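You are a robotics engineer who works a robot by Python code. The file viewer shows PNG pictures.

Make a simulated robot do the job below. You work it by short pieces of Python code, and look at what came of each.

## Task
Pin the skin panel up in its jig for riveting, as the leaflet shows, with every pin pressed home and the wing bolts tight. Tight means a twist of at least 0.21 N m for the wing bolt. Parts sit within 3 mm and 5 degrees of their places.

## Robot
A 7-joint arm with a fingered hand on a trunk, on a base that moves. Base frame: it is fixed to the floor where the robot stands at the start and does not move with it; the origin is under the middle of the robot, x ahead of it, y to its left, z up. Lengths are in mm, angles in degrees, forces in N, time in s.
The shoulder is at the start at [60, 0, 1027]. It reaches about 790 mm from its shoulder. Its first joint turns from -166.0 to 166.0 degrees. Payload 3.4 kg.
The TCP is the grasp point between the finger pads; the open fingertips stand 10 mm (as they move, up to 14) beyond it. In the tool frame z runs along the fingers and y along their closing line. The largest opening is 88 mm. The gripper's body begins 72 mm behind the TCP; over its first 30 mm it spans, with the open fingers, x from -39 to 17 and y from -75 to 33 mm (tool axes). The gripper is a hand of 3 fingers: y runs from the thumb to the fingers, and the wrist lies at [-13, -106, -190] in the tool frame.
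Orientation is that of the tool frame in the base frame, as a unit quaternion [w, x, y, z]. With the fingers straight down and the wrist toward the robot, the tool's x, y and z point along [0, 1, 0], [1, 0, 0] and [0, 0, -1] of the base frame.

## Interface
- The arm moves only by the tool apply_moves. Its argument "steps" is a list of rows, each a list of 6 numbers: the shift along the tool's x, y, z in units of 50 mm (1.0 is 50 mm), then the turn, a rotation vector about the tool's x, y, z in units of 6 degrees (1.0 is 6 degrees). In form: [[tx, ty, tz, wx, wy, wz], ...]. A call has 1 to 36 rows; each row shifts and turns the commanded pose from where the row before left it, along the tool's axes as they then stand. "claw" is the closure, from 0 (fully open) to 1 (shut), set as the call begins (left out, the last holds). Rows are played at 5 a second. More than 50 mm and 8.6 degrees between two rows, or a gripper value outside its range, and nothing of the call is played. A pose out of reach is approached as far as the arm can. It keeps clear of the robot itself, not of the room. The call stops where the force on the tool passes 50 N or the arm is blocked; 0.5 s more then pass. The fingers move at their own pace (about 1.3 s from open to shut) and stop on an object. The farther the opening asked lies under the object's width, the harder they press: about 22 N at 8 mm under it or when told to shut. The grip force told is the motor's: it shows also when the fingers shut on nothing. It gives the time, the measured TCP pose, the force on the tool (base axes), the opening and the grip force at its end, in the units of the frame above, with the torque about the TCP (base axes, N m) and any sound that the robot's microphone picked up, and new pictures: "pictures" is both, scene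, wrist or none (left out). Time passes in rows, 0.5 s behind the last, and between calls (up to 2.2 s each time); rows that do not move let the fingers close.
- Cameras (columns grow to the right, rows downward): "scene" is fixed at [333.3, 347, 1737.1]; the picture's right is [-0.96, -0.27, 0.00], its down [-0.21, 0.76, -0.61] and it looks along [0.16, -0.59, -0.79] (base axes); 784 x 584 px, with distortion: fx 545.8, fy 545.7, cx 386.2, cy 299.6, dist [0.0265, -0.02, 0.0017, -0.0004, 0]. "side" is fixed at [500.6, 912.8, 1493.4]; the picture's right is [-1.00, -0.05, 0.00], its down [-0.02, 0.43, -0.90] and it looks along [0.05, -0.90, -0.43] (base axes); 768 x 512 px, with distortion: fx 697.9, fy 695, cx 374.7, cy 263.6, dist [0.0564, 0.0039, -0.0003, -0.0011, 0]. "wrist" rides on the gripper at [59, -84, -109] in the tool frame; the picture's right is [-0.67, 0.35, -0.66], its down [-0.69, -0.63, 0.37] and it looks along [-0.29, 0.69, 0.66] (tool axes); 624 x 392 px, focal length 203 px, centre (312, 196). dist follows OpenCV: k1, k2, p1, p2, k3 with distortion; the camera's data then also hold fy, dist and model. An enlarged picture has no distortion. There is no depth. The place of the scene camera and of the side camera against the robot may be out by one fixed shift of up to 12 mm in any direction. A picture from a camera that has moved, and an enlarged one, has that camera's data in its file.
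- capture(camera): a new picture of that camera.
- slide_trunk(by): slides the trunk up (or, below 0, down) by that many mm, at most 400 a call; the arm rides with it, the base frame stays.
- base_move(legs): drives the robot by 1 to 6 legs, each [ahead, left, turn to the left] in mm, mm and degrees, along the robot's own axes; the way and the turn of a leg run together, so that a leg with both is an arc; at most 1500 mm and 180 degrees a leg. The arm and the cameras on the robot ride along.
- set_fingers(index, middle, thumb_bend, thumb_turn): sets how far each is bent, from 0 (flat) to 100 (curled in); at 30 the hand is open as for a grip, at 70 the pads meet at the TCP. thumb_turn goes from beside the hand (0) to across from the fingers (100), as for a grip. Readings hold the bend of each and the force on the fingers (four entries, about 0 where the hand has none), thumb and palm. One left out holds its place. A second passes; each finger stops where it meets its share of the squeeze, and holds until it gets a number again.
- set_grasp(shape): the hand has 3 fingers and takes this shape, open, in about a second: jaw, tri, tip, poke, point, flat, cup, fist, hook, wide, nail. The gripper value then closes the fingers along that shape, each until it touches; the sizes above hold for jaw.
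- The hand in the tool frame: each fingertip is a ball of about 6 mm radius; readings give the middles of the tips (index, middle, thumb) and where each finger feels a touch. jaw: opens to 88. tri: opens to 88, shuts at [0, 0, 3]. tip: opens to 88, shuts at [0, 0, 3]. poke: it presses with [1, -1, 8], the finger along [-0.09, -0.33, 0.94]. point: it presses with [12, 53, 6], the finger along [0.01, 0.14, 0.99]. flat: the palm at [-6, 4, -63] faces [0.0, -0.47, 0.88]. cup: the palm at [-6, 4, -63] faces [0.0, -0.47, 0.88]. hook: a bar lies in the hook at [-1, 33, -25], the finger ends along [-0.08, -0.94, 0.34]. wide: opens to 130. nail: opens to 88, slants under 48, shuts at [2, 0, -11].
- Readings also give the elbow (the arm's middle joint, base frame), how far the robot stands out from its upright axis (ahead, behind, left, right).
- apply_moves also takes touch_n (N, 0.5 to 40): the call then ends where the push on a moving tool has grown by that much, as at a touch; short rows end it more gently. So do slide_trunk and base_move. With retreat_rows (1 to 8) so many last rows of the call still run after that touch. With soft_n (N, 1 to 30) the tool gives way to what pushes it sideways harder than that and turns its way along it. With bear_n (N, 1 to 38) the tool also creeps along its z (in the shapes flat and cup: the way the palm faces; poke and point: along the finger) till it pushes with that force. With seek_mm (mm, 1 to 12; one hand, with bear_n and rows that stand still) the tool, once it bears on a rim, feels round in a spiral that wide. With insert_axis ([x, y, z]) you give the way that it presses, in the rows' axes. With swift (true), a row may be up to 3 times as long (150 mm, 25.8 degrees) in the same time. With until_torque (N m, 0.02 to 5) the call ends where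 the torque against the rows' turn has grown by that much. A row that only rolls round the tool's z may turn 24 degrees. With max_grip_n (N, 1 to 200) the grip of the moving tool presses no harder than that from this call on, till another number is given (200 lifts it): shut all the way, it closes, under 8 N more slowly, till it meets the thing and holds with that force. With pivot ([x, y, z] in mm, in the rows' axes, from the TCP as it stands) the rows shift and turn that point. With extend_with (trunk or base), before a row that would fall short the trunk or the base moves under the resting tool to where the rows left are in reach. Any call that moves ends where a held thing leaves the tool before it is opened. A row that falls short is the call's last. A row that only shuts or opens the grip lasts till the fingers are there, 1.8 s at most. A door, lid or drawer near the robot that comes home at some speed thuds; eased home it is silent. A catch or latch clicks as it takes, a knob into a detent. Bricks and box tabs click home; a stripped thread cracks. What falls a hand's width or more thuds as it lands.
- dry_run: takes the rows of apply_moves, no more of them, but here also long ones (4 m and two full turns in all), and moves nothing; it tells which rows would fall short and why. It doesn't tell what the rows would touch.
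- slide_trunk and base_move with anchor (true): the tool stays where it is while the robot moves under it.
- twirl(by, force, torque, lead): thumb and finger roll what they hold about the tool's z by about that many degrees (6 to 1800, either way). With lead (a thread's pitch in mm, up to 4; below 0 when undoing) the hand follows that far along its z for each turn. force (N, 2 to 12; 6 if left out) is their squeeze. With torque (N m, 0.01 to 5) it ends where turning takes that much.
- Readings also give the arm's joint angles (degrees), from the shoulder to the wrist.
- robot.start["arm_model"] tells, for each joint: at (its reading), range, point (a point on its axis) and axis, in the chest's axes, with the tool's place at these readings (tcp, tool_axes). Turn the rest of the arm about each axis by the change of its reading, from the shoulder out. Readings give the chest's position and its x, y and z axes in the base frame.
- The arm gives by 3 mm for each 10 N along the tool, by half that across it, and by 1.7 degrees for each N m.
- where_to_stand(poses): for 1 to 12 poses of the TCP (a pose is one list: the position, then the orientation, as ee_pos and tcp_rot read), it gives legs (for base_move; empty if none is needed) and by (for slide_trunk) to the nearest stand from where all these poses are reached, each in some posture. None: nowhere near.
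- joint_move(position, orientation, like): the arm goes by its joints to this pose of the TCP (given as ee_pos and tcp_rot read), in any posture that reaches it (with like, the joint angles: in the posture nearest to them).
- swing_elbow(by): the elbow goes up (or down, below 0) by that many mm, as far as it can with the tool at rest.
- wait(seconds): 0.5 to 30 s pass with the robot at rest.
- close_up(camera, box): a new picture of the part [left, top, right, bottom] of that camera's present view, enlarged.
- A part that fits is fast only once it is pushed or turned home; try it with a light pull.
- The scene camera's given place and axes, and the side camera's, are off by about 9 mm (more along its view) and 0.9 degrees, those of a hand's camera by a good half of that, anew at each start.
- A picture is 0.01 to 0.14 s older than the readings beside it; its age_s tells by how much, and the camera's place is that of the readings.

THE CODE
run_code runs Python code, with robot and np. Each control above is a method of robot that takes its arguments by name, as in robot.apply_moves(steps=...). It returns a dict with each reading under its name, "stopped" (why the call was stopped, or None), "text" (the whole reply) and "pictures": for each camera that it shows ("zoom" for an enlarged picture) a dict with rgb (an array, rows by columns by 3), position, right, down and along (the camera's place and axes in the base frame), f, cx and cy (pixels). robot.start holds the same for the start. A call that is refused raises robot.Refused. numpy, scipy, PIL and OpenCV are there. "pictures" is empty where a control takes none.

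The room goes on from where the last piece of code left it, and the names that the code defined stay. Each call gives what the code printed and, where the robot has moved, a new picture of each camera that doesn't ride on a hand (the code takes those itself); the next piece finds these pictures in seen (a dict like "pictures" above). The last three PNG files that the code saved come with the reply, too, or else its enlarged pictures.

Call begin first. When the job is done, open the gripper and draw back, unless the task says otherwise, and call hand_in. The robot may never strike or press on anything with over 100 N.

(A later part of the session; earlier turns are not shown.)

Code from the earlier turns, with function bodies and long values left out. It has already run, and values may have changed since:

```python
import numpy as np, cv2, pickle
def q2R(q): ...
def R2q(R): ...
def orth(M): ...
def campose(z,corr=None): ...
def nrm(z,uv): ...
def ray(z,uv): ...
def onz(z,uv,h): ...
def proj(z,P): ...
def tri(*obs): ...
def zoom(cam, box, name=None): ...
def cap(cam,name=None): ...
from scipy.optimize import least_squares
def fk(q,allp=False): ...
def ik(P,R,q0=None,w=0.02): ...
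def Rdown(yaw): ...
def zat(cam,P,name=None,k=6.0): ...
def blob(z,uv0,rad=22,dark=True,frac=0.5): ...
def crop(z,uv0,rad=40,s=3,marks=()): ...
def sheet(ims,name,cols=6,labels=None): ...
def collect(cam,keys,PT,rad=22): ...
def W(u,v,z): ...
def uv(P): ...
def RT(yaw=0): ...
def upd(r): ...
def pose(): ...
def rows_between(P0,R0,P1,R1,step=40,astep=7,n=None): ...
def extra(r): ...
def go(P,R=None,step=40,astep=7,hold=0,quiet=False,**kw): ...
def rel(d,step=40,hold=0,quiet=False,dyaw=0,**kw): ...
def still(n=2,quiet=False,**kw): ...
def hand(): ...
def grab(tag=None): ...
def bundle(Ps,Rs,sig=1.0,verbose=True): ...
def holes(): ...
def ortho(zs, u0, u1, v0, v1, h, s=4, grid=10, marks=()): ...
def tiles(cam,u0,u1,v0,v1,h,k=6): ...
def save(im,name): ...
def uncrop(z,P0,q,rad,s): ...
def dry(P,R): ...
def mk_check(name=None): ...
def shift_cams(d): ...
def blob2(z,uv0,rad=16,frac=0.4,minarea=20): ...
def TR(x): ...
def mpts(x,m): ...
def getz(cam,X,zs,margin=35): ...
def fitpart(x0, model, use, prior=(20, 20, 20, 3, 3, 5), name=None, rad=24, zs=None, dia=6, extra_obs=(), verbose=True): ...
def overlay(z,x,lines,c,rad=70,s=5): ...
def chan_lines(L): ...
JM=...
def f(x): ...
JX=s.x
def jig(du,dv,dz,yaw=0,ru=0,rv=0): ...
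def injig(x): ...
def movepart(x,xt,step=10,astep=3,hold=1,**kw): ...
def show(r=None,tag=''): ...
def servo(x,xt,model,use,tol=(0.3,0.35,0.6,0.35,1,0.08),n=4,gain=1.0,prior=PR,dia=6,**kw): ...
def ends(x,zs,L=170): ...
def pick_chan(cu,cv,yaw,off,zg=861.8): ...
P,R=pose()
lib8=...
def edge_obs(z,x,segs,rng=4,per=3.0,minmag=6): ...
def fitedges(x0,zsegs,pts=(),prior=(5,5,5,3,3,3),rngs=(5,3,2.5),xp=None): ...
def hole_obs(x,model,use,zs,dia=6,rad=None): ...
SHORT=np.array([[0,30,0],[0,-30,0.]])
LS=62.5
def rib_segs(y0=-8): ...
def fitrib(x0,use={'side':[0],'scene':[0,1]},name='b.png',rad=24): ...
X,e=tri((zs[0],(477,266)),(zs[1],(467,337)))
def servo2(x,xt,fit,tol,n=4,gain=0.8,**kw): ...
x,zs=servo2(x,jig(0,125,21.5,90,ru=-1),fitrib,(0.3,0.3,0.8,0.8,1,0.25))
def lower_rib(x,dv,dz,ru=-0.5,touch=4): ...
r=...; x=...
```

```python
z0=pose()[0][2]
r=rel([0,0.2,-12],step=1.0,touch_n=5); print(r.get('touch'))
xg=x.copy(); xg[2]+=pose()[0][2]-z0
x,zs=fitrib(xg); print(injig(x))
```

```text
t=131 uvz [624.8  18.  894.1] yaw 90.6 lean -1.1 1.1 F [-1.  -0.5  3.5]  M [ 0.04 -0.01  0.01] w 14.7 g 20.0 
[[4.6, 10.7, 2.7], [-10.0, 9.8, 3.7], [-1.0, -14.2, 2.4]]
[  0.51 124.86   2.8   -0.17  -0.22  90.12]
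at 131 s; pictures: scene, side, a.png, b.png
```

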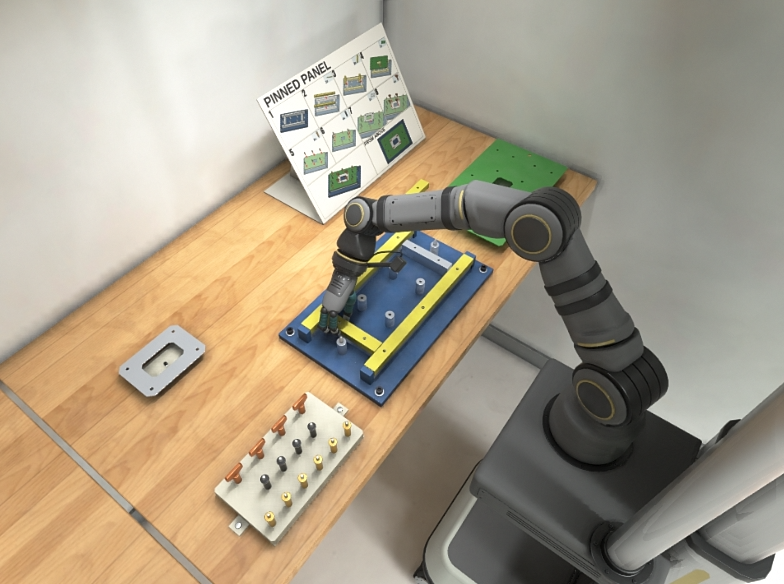

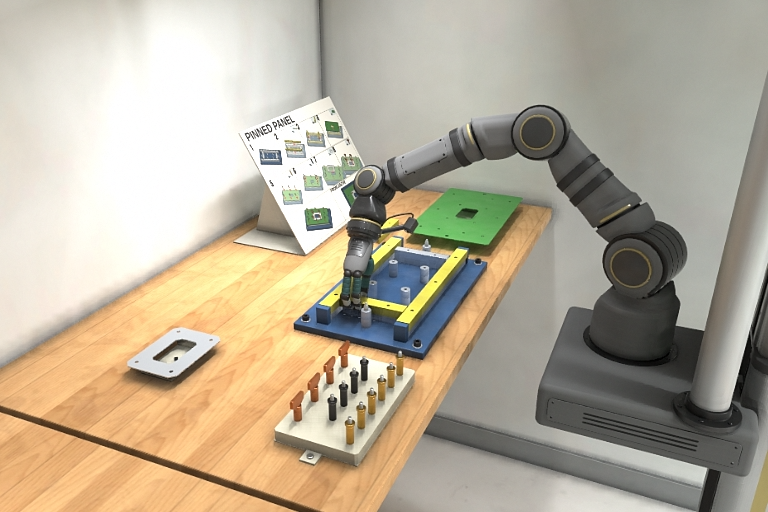

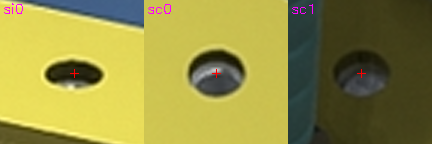

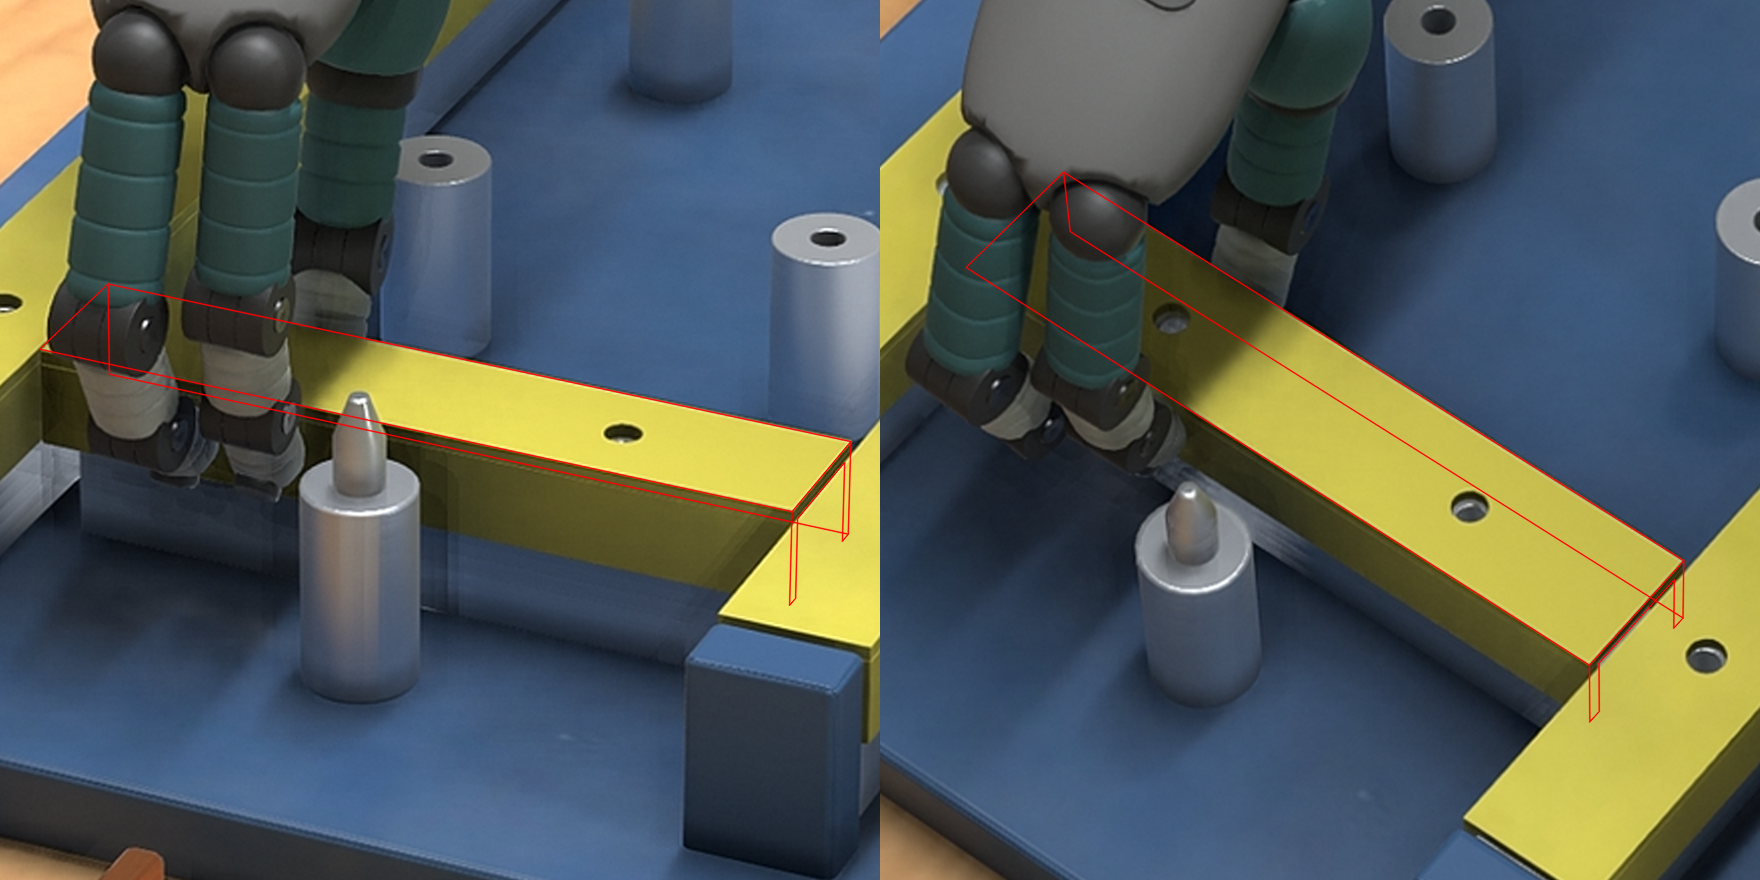

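```python
for i in range(3):
    e=injig(x)
    if abs(e[0])<0.2: break
    r=rel([-e[0]*1.3,0,1.2 if i==0 else 0],step=0.5,hold=1); x,zs=fitrib(x,name=None); print(injig(x))
```

```text
t=132 uvz [624.6  18.  894.1] yaw 90.6 lean -1.1 1.1 F [1.6 0.1 3. ]  M [ 0.04  0.01 -0.04] w 14.7 g 20.0 
[  0.52 124.68   2.65  -0.08  -0.21  90.07]
 t=132 uvz [621.4  17.9 893.3] yaw 90.6 lean -1.3 1.0 F [0.5 0.5 1.1]  M [ 0.01  0.03 -0.02] w 14.7 g 19.8 
[ -0.36 124.77   2.76  -0.35  -0.19  90.28]
 t=133 uvz [621.2  18.  893.4] yaw 90.6 lean -1.3 1.0 F [1.1 0.5 0.9]  M [-0.    0.03 -0.06] w 14.6 g 20.3 
[ -0.79 124.87   2.84  -0.41  -0.25  90.3 ]
at 133 s; pictures: scene, side, a.png
```

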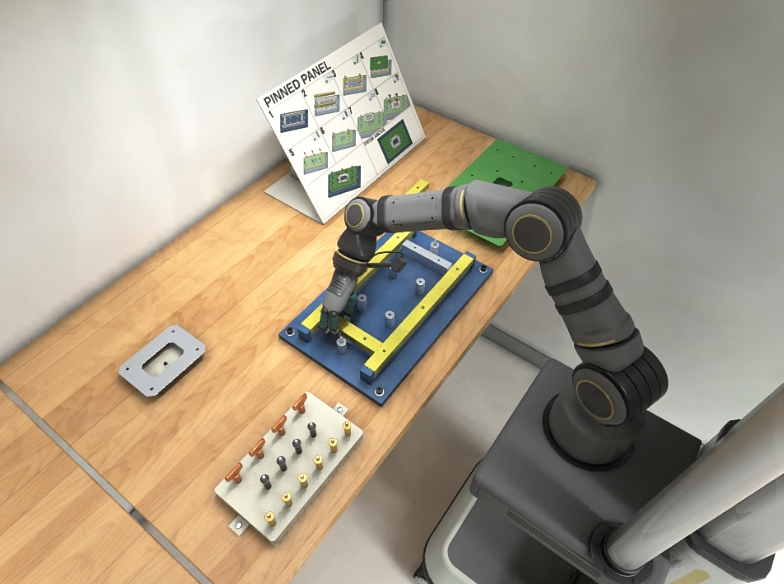

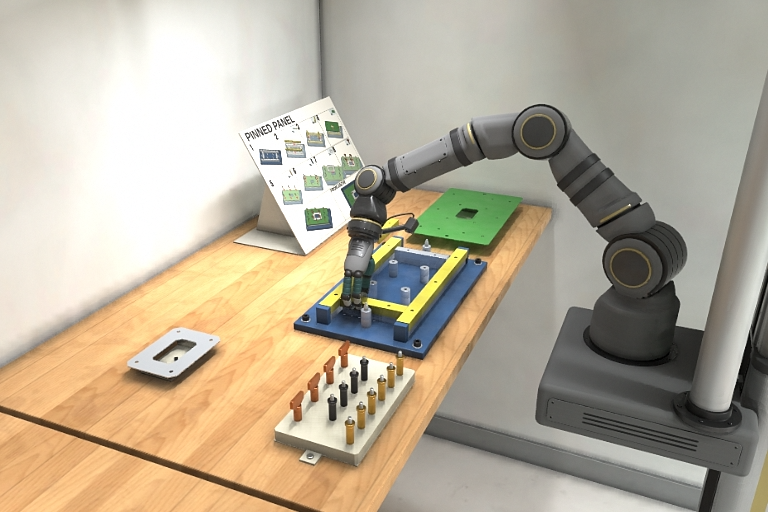

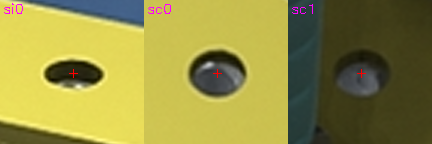

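```python
for i in range(5):
    e=injig(x)
    if abs(e[0])<0.2: break
    r=rel([-np.sign(e[0])*0.4,0,0],step=0.5,hold=2); x,zs=fitrib(x,name=None); print(injig(x))
```

```text
t=134 uvz [621.3  18.1 893.2] yaw 90.6 lean -1.1 1.1 F [ 1.1 -0.   3. ] (mean) M [-0.06  0.01 -0.05] w 14.4 g 19.7 
[ -0.74 124.85   2.81  -0.32  -0.25  90.23]
 t=134 uvz [621.3  18.1 893.2] yaw 90.6 lean -1.1 1.1 F [ 0.3 -0.2  3.4] (mean) M [-0.02  0.02 -0.03] w 14.4 g 20.0 
[ -0.75 124.85   2.81  -0.32  -0.25  90.24]
 t=135 uvz [622.3  18.5 892.7] yaw 90.6 lean -1.3 1.0 F [-1.1 -0.2  3.3] (mean) M [-0.03  0.01 -0.02] w 14.4 g 19.7 
[ -0.49 124.98   2.84  -0.4   -0.24  90.2 ]
 t=136 uvz [623.4  18.9 893.2] yaw 90.6 lean -1.3 1.0 F [-1.   0.4  3.5] (mean) M [-0.03  0.02  0.01] w 14.4 g 19.8 
[  0.34 125.02   2.73  -0.14  -0.24  89.89]
 t=136 uvz [623.4  18.9 893.2] yaw 90.6 lean -1.3 1.0 F [-1.   0.1  3. ] (mean) M [ 0.   -0.03  0.03] w 14.4 g 19.9 
[  0.38 124.92   2.65  -0.09  -0.24  89.86]
at 136 s; pictures: scene, side, a.png
```

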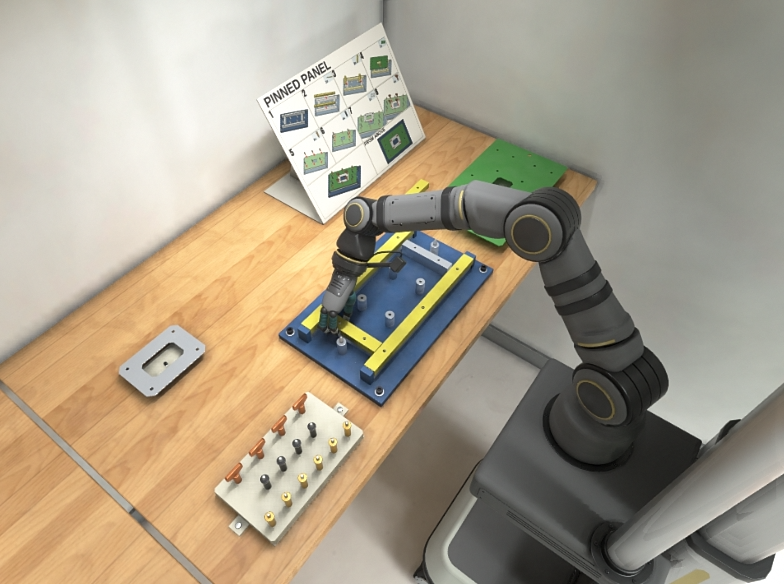

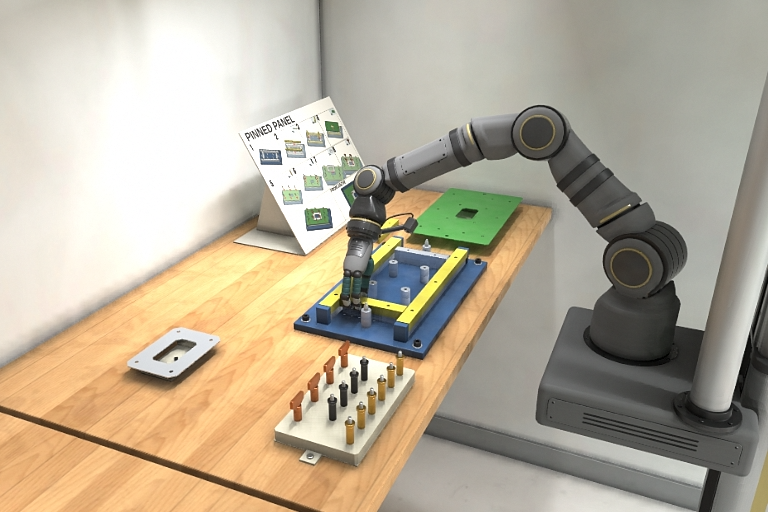

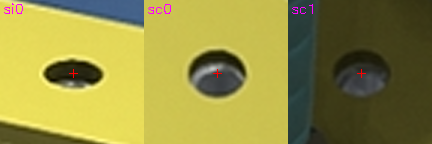

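```python
still(4,claw=0.62); rel([0,0,60],step=10)
go(W(640,-100,990),RT(0),step=30,astep=7)
xA,zs=fitpart(jig(0,125,2.6,90),SHORT,{'side':[0,1],'scene':[0,1]},name='a.png',prior=(5,5,5,1,0.1,2),verbose=False); print(injig(xA))
r=upd(robot.base_move(legs=[[10,-170,0]])); show(); print(uv(r['chest position']),r['robot x, y, heading'])
c=uv(r['chest position'])
for p,y in [((752,-426,861),1.4),((628,-232,891),90)]:
    print(ik(np.array(p)-c,Rdown(y),r['joint angles']))
```

```text
t=139 uvz [623.8  18.9 893. ] yaw 90.6 lean -1.3 1.0 F [-0.3  0.3  0.7] (mean) M [0.01 0.01 0.01] w 34.7 g 0.0 
 t=141 uvz [623.   18.4 952.1] yaw 90.6 lean -1.3 1.0 F [-0.3  0.7 -0.4]  M [ 0.02  0.01 -0.01] w 34.7 g 0.0 
 t=144 uvz [ 641.4 -100.7  990.7] yaw 0.0 lean 0.3 -0.1 F [-0.4  0.2  0.5]  M [0.05 0.02 0.  ] w 34.7 g 0.1 
[  0.62 124.8    2.83  -0.11  -0.    90.09]
 t=146 uvz [ 652.4 -265.6  991.6] yaw 0.4 lean 0.5 -0.1 F [0.4 0.7 0.6]  M [ 0.01 -0.02 -0.01] w 34.7 g 0.1 
[ 113.54 -251.24 1026.3 ] [15.3, -275.1, -20.0]
(array([ 30.22,  50.08,  13.64,  69.39,  10.45,  27.85, -33.75]), np.float64(0.012882923717114178))
(array([  34.02,   43.36,   34.23,   81.88,   15.37,   65.67, -103.81]), np.float64(0.013812191295528698))
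at 146 s; pictures: scene, side, a.png
```

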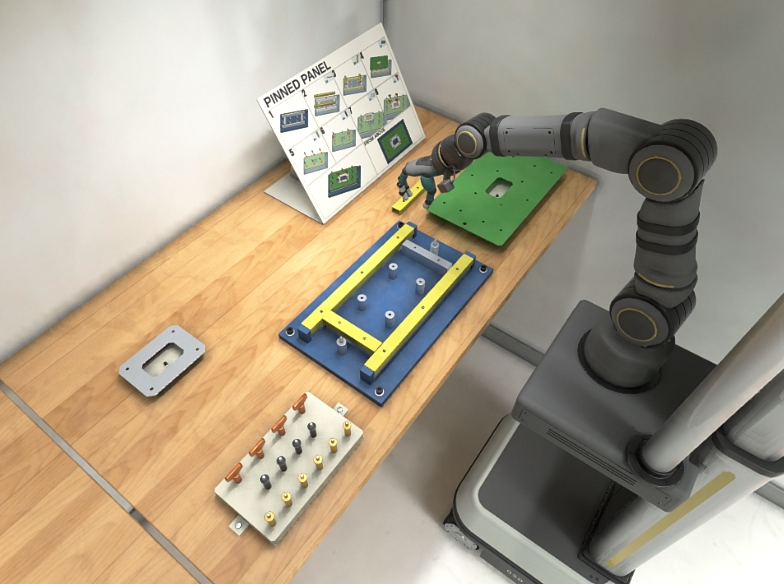

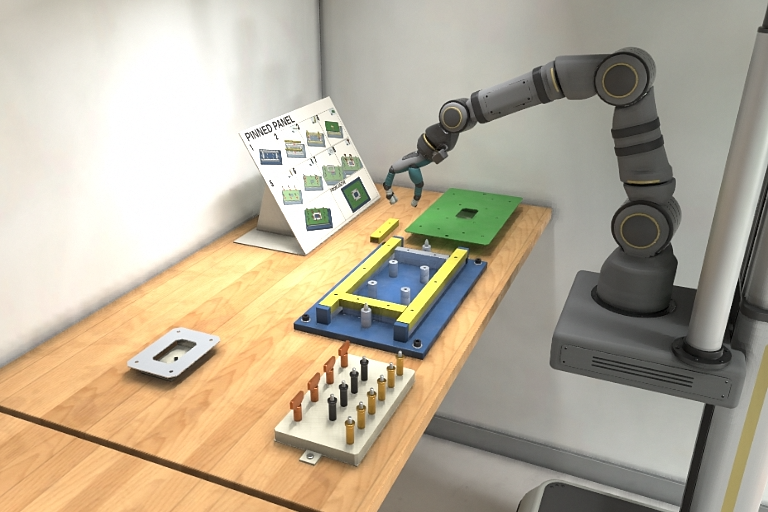

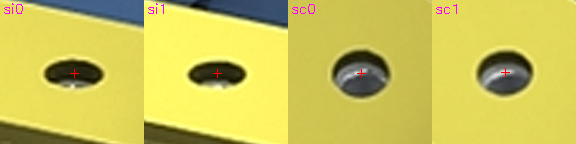

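```python
go(W(750,-421,950),RT(1.4),claw=0.5)
pick_chan(751.95,-394.55,1.4,26)
go(W(745,-415,965),RT(1.4),step=20)
go(W(623.5,-231,965),RT(90),step=20,astep=6)
go(W(623.5,-231,925),RT(90),step=12,hold=2); hand()
P,R=pose(); p=uv(P)
x,zs=fitrib([p[0]-26,p[1]-1,p[2]+3.5,-1,0,90]); print(injig(x))
```

```text
t=147 uvz [ 749.4 -420.2  948.5] yaw 1.6 lean -0.3 0.2 F [-0.9 -0.1 -0.9]  M [-0.01 -0.03 -0.01] w 42.8 g 0.1 
 t=148 uvz [ 750.9 -422.2  900.4] yaw 1.0 lean 0.1 -0.1 F [-0.9 -0.8  0.1]  M [-0.03  0.02  0.01] w 42.8 g 0.0 
 t=149 uvz [ 752.4 -421.4  869.9] yaw 1.4 lean 0.1 -0.3 F [-0.6  0.3  0.8]  M [0.01 0.04 0.02] w 42.8 g 0.2 
 t=151 uvz [ 752.4 -420.2  862.3] yaw 1.5 lean 0.2 0.4 F [-0.4  0.6 -0.1]  M [ 0.02  0.01 -0.01] w 42.8 g 0.0 
 t=154 uvz [ 752.4 -420.   862.1] yaw 1.5 lean 0.2 0.4 F [0.1 0.  0. ] (mean) M [-0.01 -0.01 -0.01] w 16.7 g 20.3 
shape jaw bend [63.0, 62.0, 61.0, 100.0] ff [11.7, 8.6, 0.1, 0.0, 20.4, 0.0] tips [[5.5, 13.9, 3.0], [-8.7, 14.3, 3.4], [0.3, -16.2, 2.6]] q [27.4, 49.2, 8.4, 70.1, 18.3, 28.0, -38.1]
 t=156 uvz [ 752.6 -419.6  886.8] yaw 1.5 lean 0.2 0.4 F [ 0.1  0.  -0.2] (mean) M [-0.01  0.01  0.  ] w 16.7 g 20.4 
shape jaw bend [63.0, 62.0, 61.0, 100.0] ff [11.6, 8.6, 0.0, 0.0, 20.4, 0.0] tips [[5.5, 13.9, 3.0], [-8.7, 14.3, 3.4], [0.3, -16.2, 2.6]] q [26.8, 46.9, 7.5, 69.1, 17.8, 31.2, -36.5]
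 t=157 uvz [ 743.8 -415.1  965.7] yaw 1.5 lean -0.2 0.1 F [ 0.  -0.9 -0.3]  M [-0.   -0.04  0.01] w 16.7 g 20.1 
 t=160 uvz [ 624.8 -233.   961.8] yaw 89.9 lean 0.2 -0.2 F [-0.2 -0.4 -0.4]  M [-0.02  0.02  0.02] w 16.7 g 20.3 
 t=162 uvz [ 623.  -228.   926.1] yaw 89.9 lean 0.2 -0.2 F [0.5 0.  0.2] (mean) M [-0.01 -0.01 -0.02] w 16.7 g 19.4 
shape jaw bend [63.0, 62.0, 61.0, 100.0] ff [11.6, 8.5, 0.0, 0.0, 20.4, 0.1] tips [[5.5, 13.9, 3.0], [-8.7, 14.3, 3.4], [0.3, -16.2, 2.6]] q [34.7, 38.6, 34.2, 81.9, 17.4, 69.1, -102.1]
[   1.31 -120.86   35.91   -1.91    0.98   88.58]
at 162 s; pictures: scene, side, a.png, b.png
```

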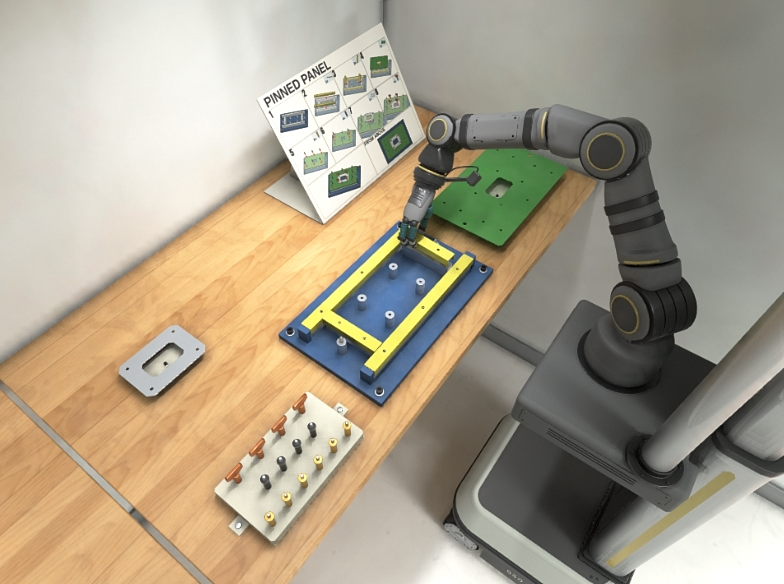

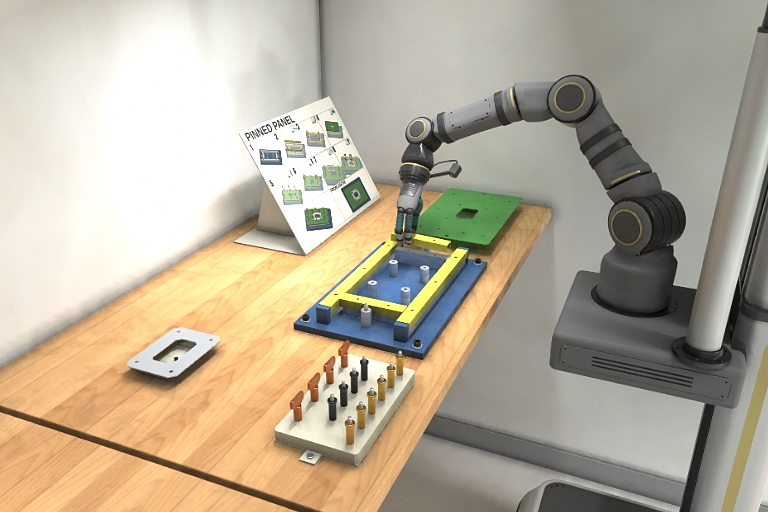

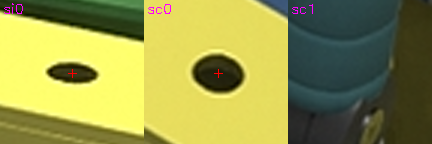

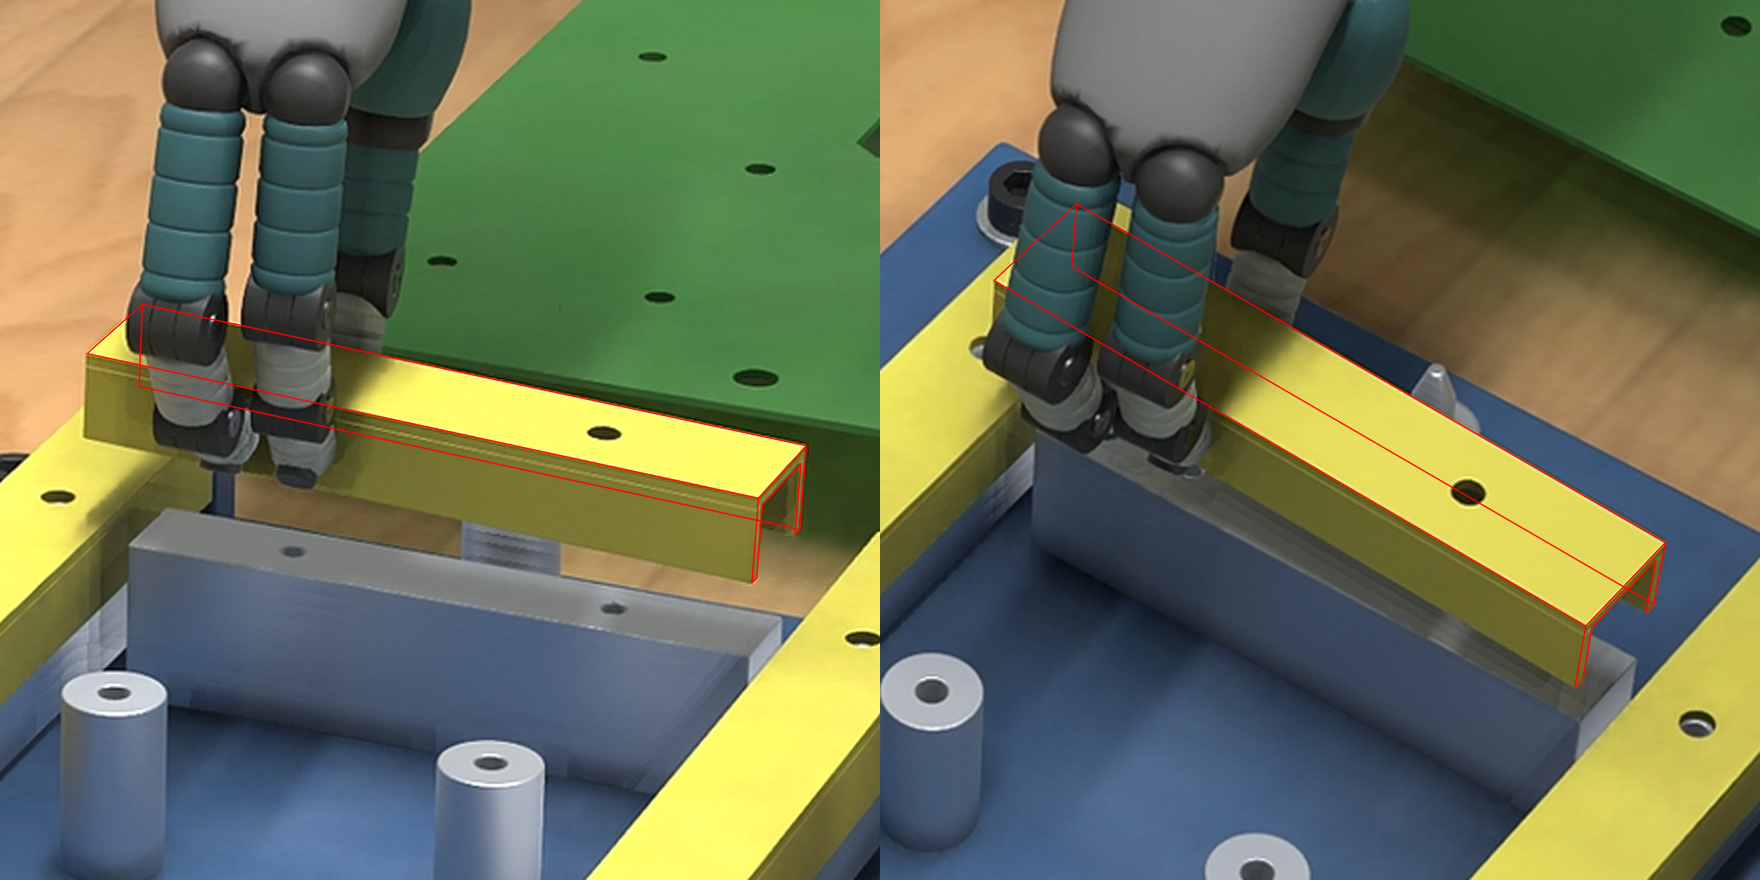

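```python
_fitrib=fitrib
def fitrib(x0,name='b.png'): return _fitrib(x0,use={'side':[0],'scene':[0]},name=name)
x,zs=servo2(x,jig(0,-125,21.5,90,ru=-1),fitrib,(0.35,0.35,0.8,0.8,1,0.25),n=5,gain=0.6); print(injig(x))
x,r=lower_rib(x,-125,17.3,-1)
```

```text
err [ 0.26 -0.42 -0.86  0.15  0.1   0.3 ] F [-1.1  0.1 -0.6] 
err [ 0.1  -0.75 -1.17  0.03  0.1   0.43] F [ 0.2  0.5 -0.6] 
err [ 0.1   0.01 -0.31 -0.02  0.09  0.11] F [-0.1  0.1 -0.8] 
[   0.1  -124.99   21.19   -1.02    0.09   90.11]
 t=164 uvz [ 621.2 -230.8  907.5] yaw 91.2 lean -0.7 0.7 F [ 0.5 -0.5 -0.5]  M [-0.02  0.02  0.02] w 16.7 g 20.2 
[  -0.4  -125.15   18.85   -0.9     0.14   89.9 ]
at 165 s; pictures: scene, side, a.png, b.png
```

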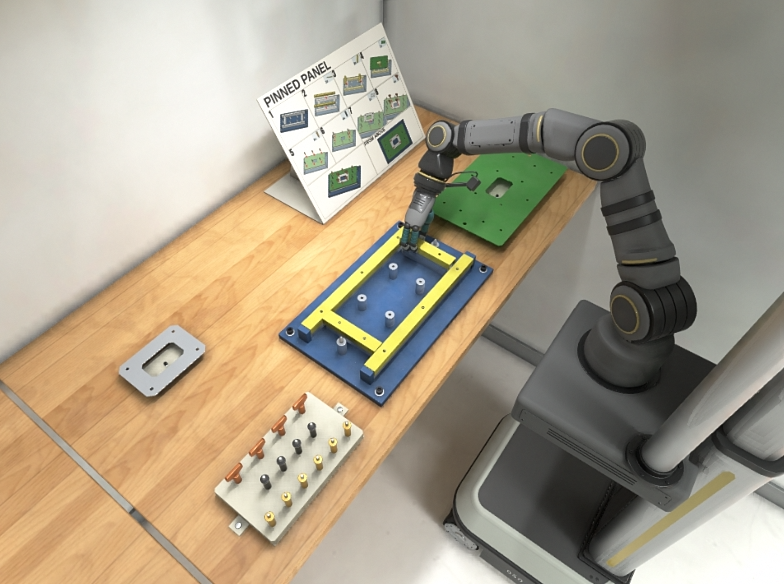

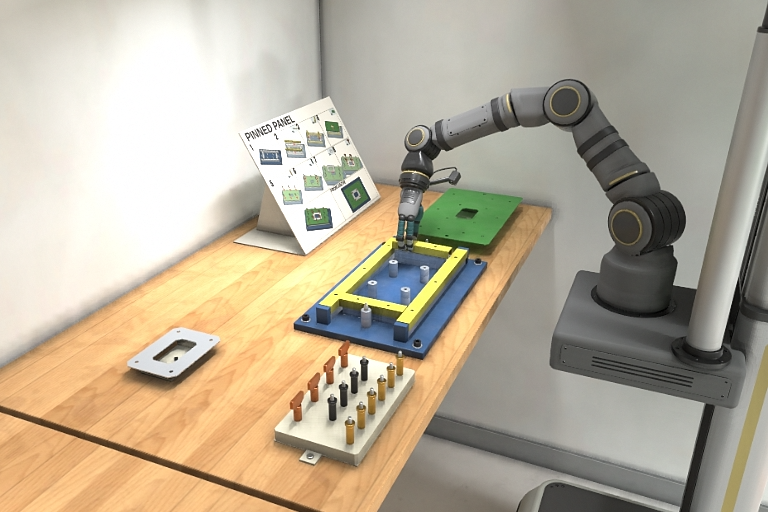

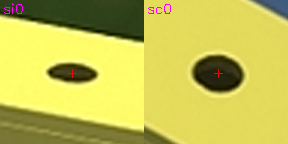

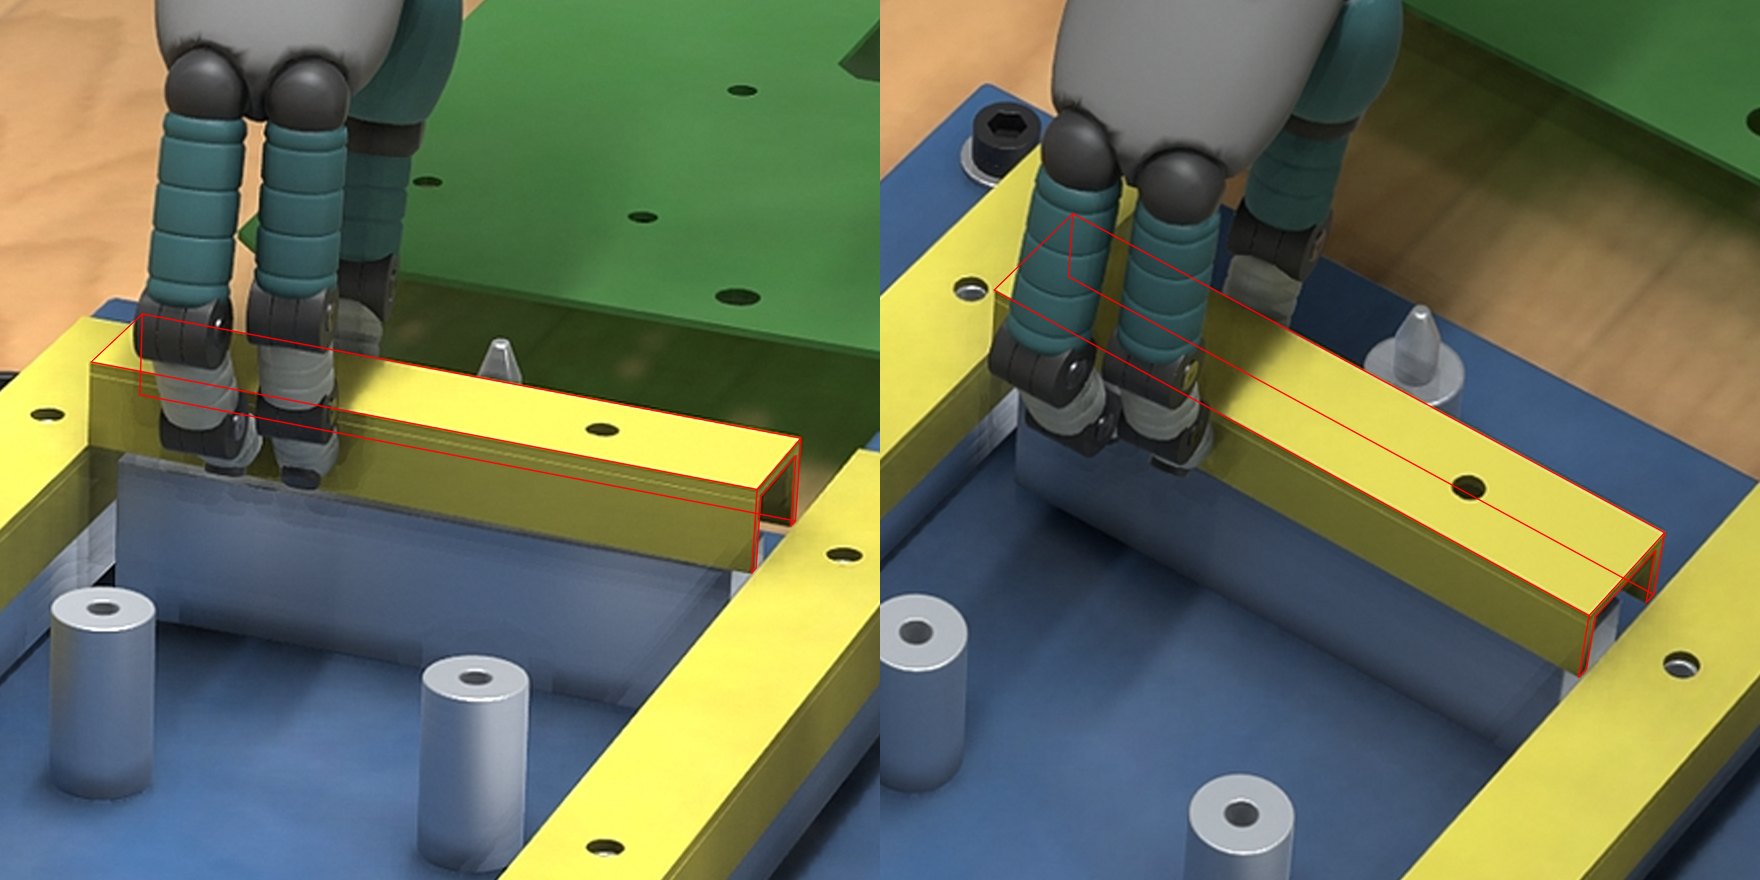

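```python
def down_rib(x,d,du=0,dv=0,touch=5):
    z0=pose()[0][2]; r=rel([du,dv,-d],step=0.9,touch_n=touch)
    xg=x.copy(); xg[2]+=pose()[0][2]-z0
    x,zs=fitrib(xg); print(injig(x)); return x,r
x,r=down_rib(x,6,0.2,0.1)
if injig(x)[2]<14.5: x,r=down_rib(x,injig(x)[2]-1.0,0,0)
```

```text
t=166 uvz [ 622.  -230.9  902.8] yaw 91.0 lean -1.1 0.9 F [-0.3 -1.2 -1. ]  M [ 0.01 -0.04 -0.02] w 16.6 g 20.0 
[  -0.07 -125.11   11.33   -1.85   -0.19   90.06]
 t=169 uvz [ 623.3 -231.2  892.6] yaw 91.2 lean -1.1 1.1 F [ 0.2 -1.6  0.9]  M [-0.01 -0.    0.07] w 16.4 g 19.9 
[   0.9  -125.27    2.26    0.05   -0.13   89.95]
at 169 s; pictures: scene, side, a.png, b.png
```

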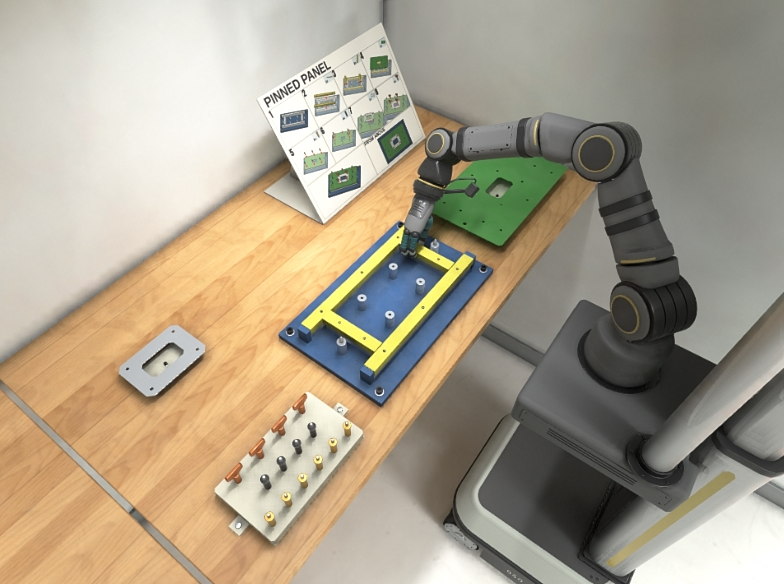

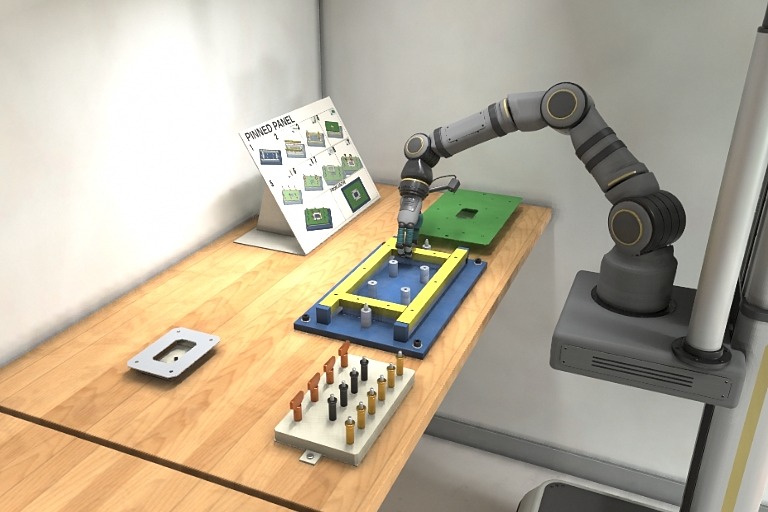

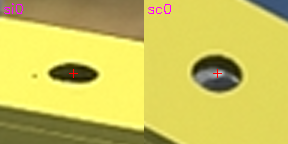

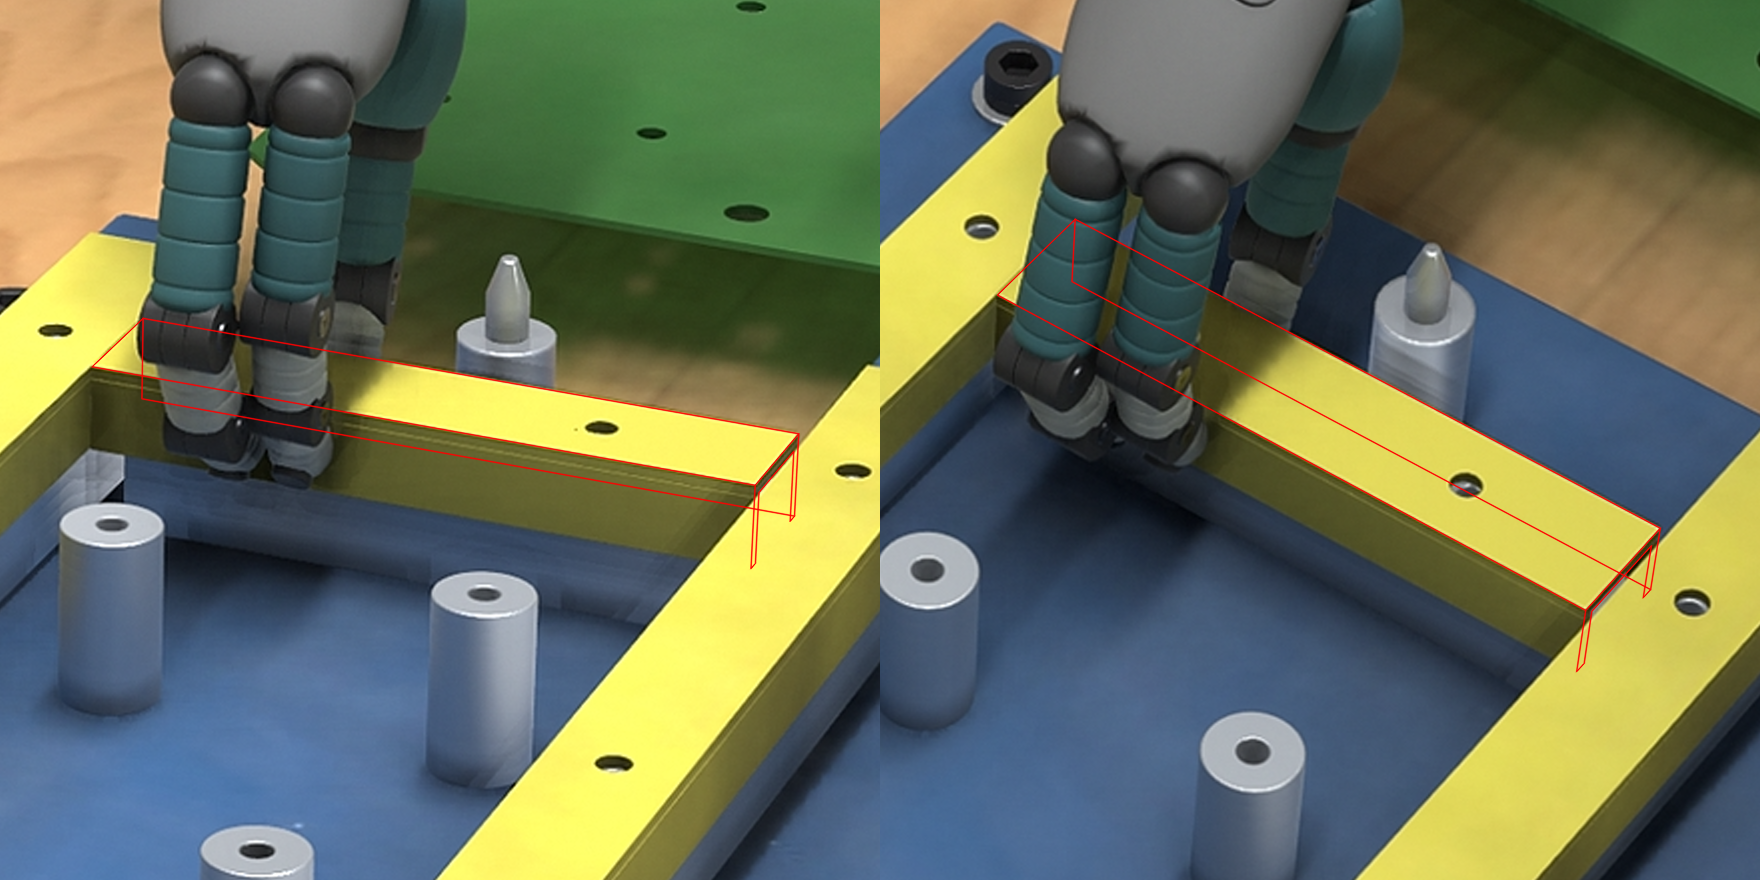

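```python
for i in range(6):
    e=injig(x)
    if abs(e[0])<0.25: break
    r=rel([-np.sign(e[0])*0.35,0.05,0.15],step=0.5,hold=2); x,zs=fitrib(x,name=None); print(injig(x))
```

```text
t=170 uvz [ 623.2 -231.3  892.5] yaw 91.2 lean -0.9 1.1 F [ 0.6 -1.3  2.6] (mean) M [-0.02 -0.02  0.04] w 16.4 g 20.5 
[   0.89 -125.12    2.35    0.06   -0.05   89.89]
 t=171 uvz [ 622.7 -231.1  892.3] yaw 91.3 lean -1.1 0.9 F [-0.2 -0.5  3.2] (mean) M [-0.06  0.03  0.03] w 16.5 g 20.0 
[   0.91 -125.12    2.35    0.06   -0.07   89.89]
 t=171 uvz [ 621.6 -232.3  892.7] yaw 91.0 lean -1.1 0.9 F [ 0.6 -1.   1.9] (mean) M [-0.04 -0.01  0.03] w 16.5 g 19.6 
[   0.88 -125.13    2.36    0.05   -0.14   89.91]
 t=172 uvz [ 621.4 -230.7  892.7] yaw 91.0 lean -1.1 1.1 F [ 0.8 -0.4  1.3] (mean) M [-0.01 -0.05  0.05] w 16.5 g 20.2 
[   0.09 -125.21    2.39    0.05   -0.28   89.89]
at 172 s; pictures: scene, side, a.png
```

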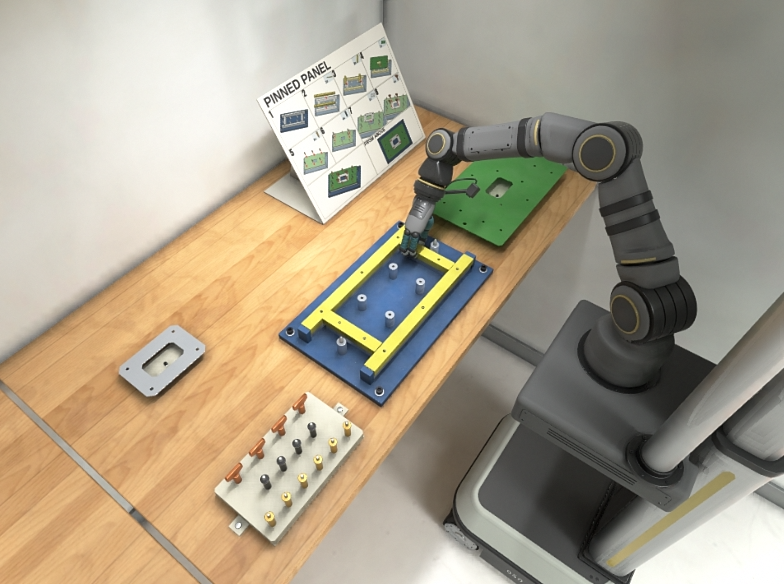

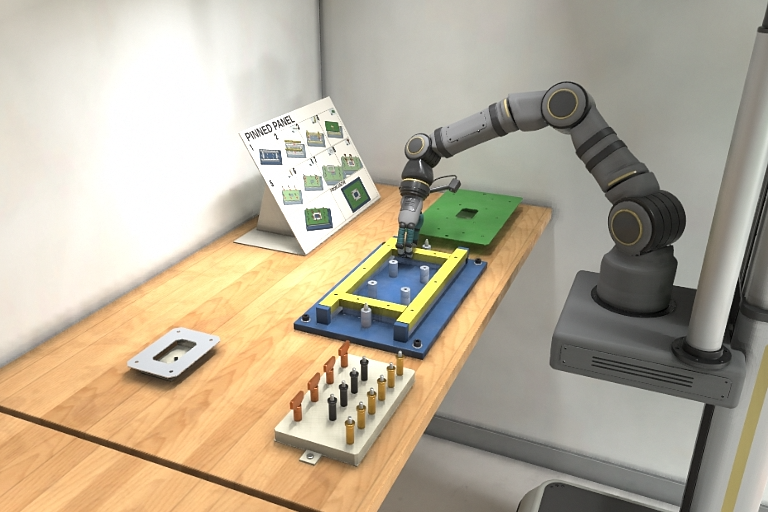

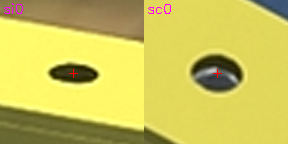

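```python
still(4,claw=0.62); rel([0,0,60],step=10)
go(W(600,-420,1050),RT(0),step=30,astep=7)
def survey(keys,dz=2.5,name='a.png',cams=('scene','side'),dia=6):
    zs=[]; ims=[]; out={}; lab=[]
    for k in keys:
        m=np.array(JM[k],float); m[2]=dz; X=mpts(JX,m); res=[]
        for cam in cams:
            z=getz(cam,X,zs); q=proj(z,X); b,a=blob2(z,q,17); ims.append(crop(z,q,18,5,[q])); lab.append(k)
            if b is not None: res.append((cam,injig(np.r_[uv(onz(z,b,X[2])),0,0,0])[:2]-m[:2]))
        print(k,[(c,d.round(2)) for c,d in res]); out[k]=res
    if name: sheet(ims,name,10,lab)
    return out
K10=['F1','F2','F3','N1','N2','N3','A1','A2','B1','B2']
o=survey(K10,2.6)
```

```text
t=174 uvz [ 619.6 -230.   891.4] yaw 91.0 lean -1.1 1.1 F [ 0.3 -0.   0.5] (mean) M [0.02 0.02 0.03] w 34.0 g 0.1 
 t=176 uvz [ 620.  -230.7  950.5] yaw 91.0 lean -1.1 1.1 F [-0.5 -0.6 -0.8]  M [-0.01  0.03  0.01] w 34.0 g 0.2 
 t=179 uvz [ 599.4 -420.3 1051.1] yaw 0.2 lean 0.3 0.4 F [ 0.3  0.4 -0.3]  M [0.   0.   0.02] w 34.0 g 0.1 
F1 [('scene', array([0.46, 0.06])), ('side', array([ 0.68, -0.22]))]
F2 [('scene', array([ 0.44, -0.18])), ('side', array([ 0.57, -0.05]))]
F3 [('scene', array([ 0.47, -0.09])), ('side', array([0.4, 0.3]))]
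N1 [('scene', array([-0.35, -0.39])), ('side', array([-0.35, -0.63]))]
N2 [('scene', array([-0.33, -0.46])), ('side', array([-0.35, -0.37]))]
N3 [('scene', array([-0.35, -0.44])), ('side', array([-0.38, -0.15]))]
A1 [('scene', array([ 0.69, -0.34])), ('side', array([ 0.91, -0.62]))]
A2 [('scene', array([ 0.54, -0.31])), ('side', array([ 0.79, -0.61]))]
B1 [('scene', array([-0.08,  0.12])), ('side', array([-0.14,  0.5 ]))]
B2 [('scene', array([-0.17,  0.07])), ('side', array([-0.22,  0.42]))]
at 179 s; pictures: scene, side, a.png
```

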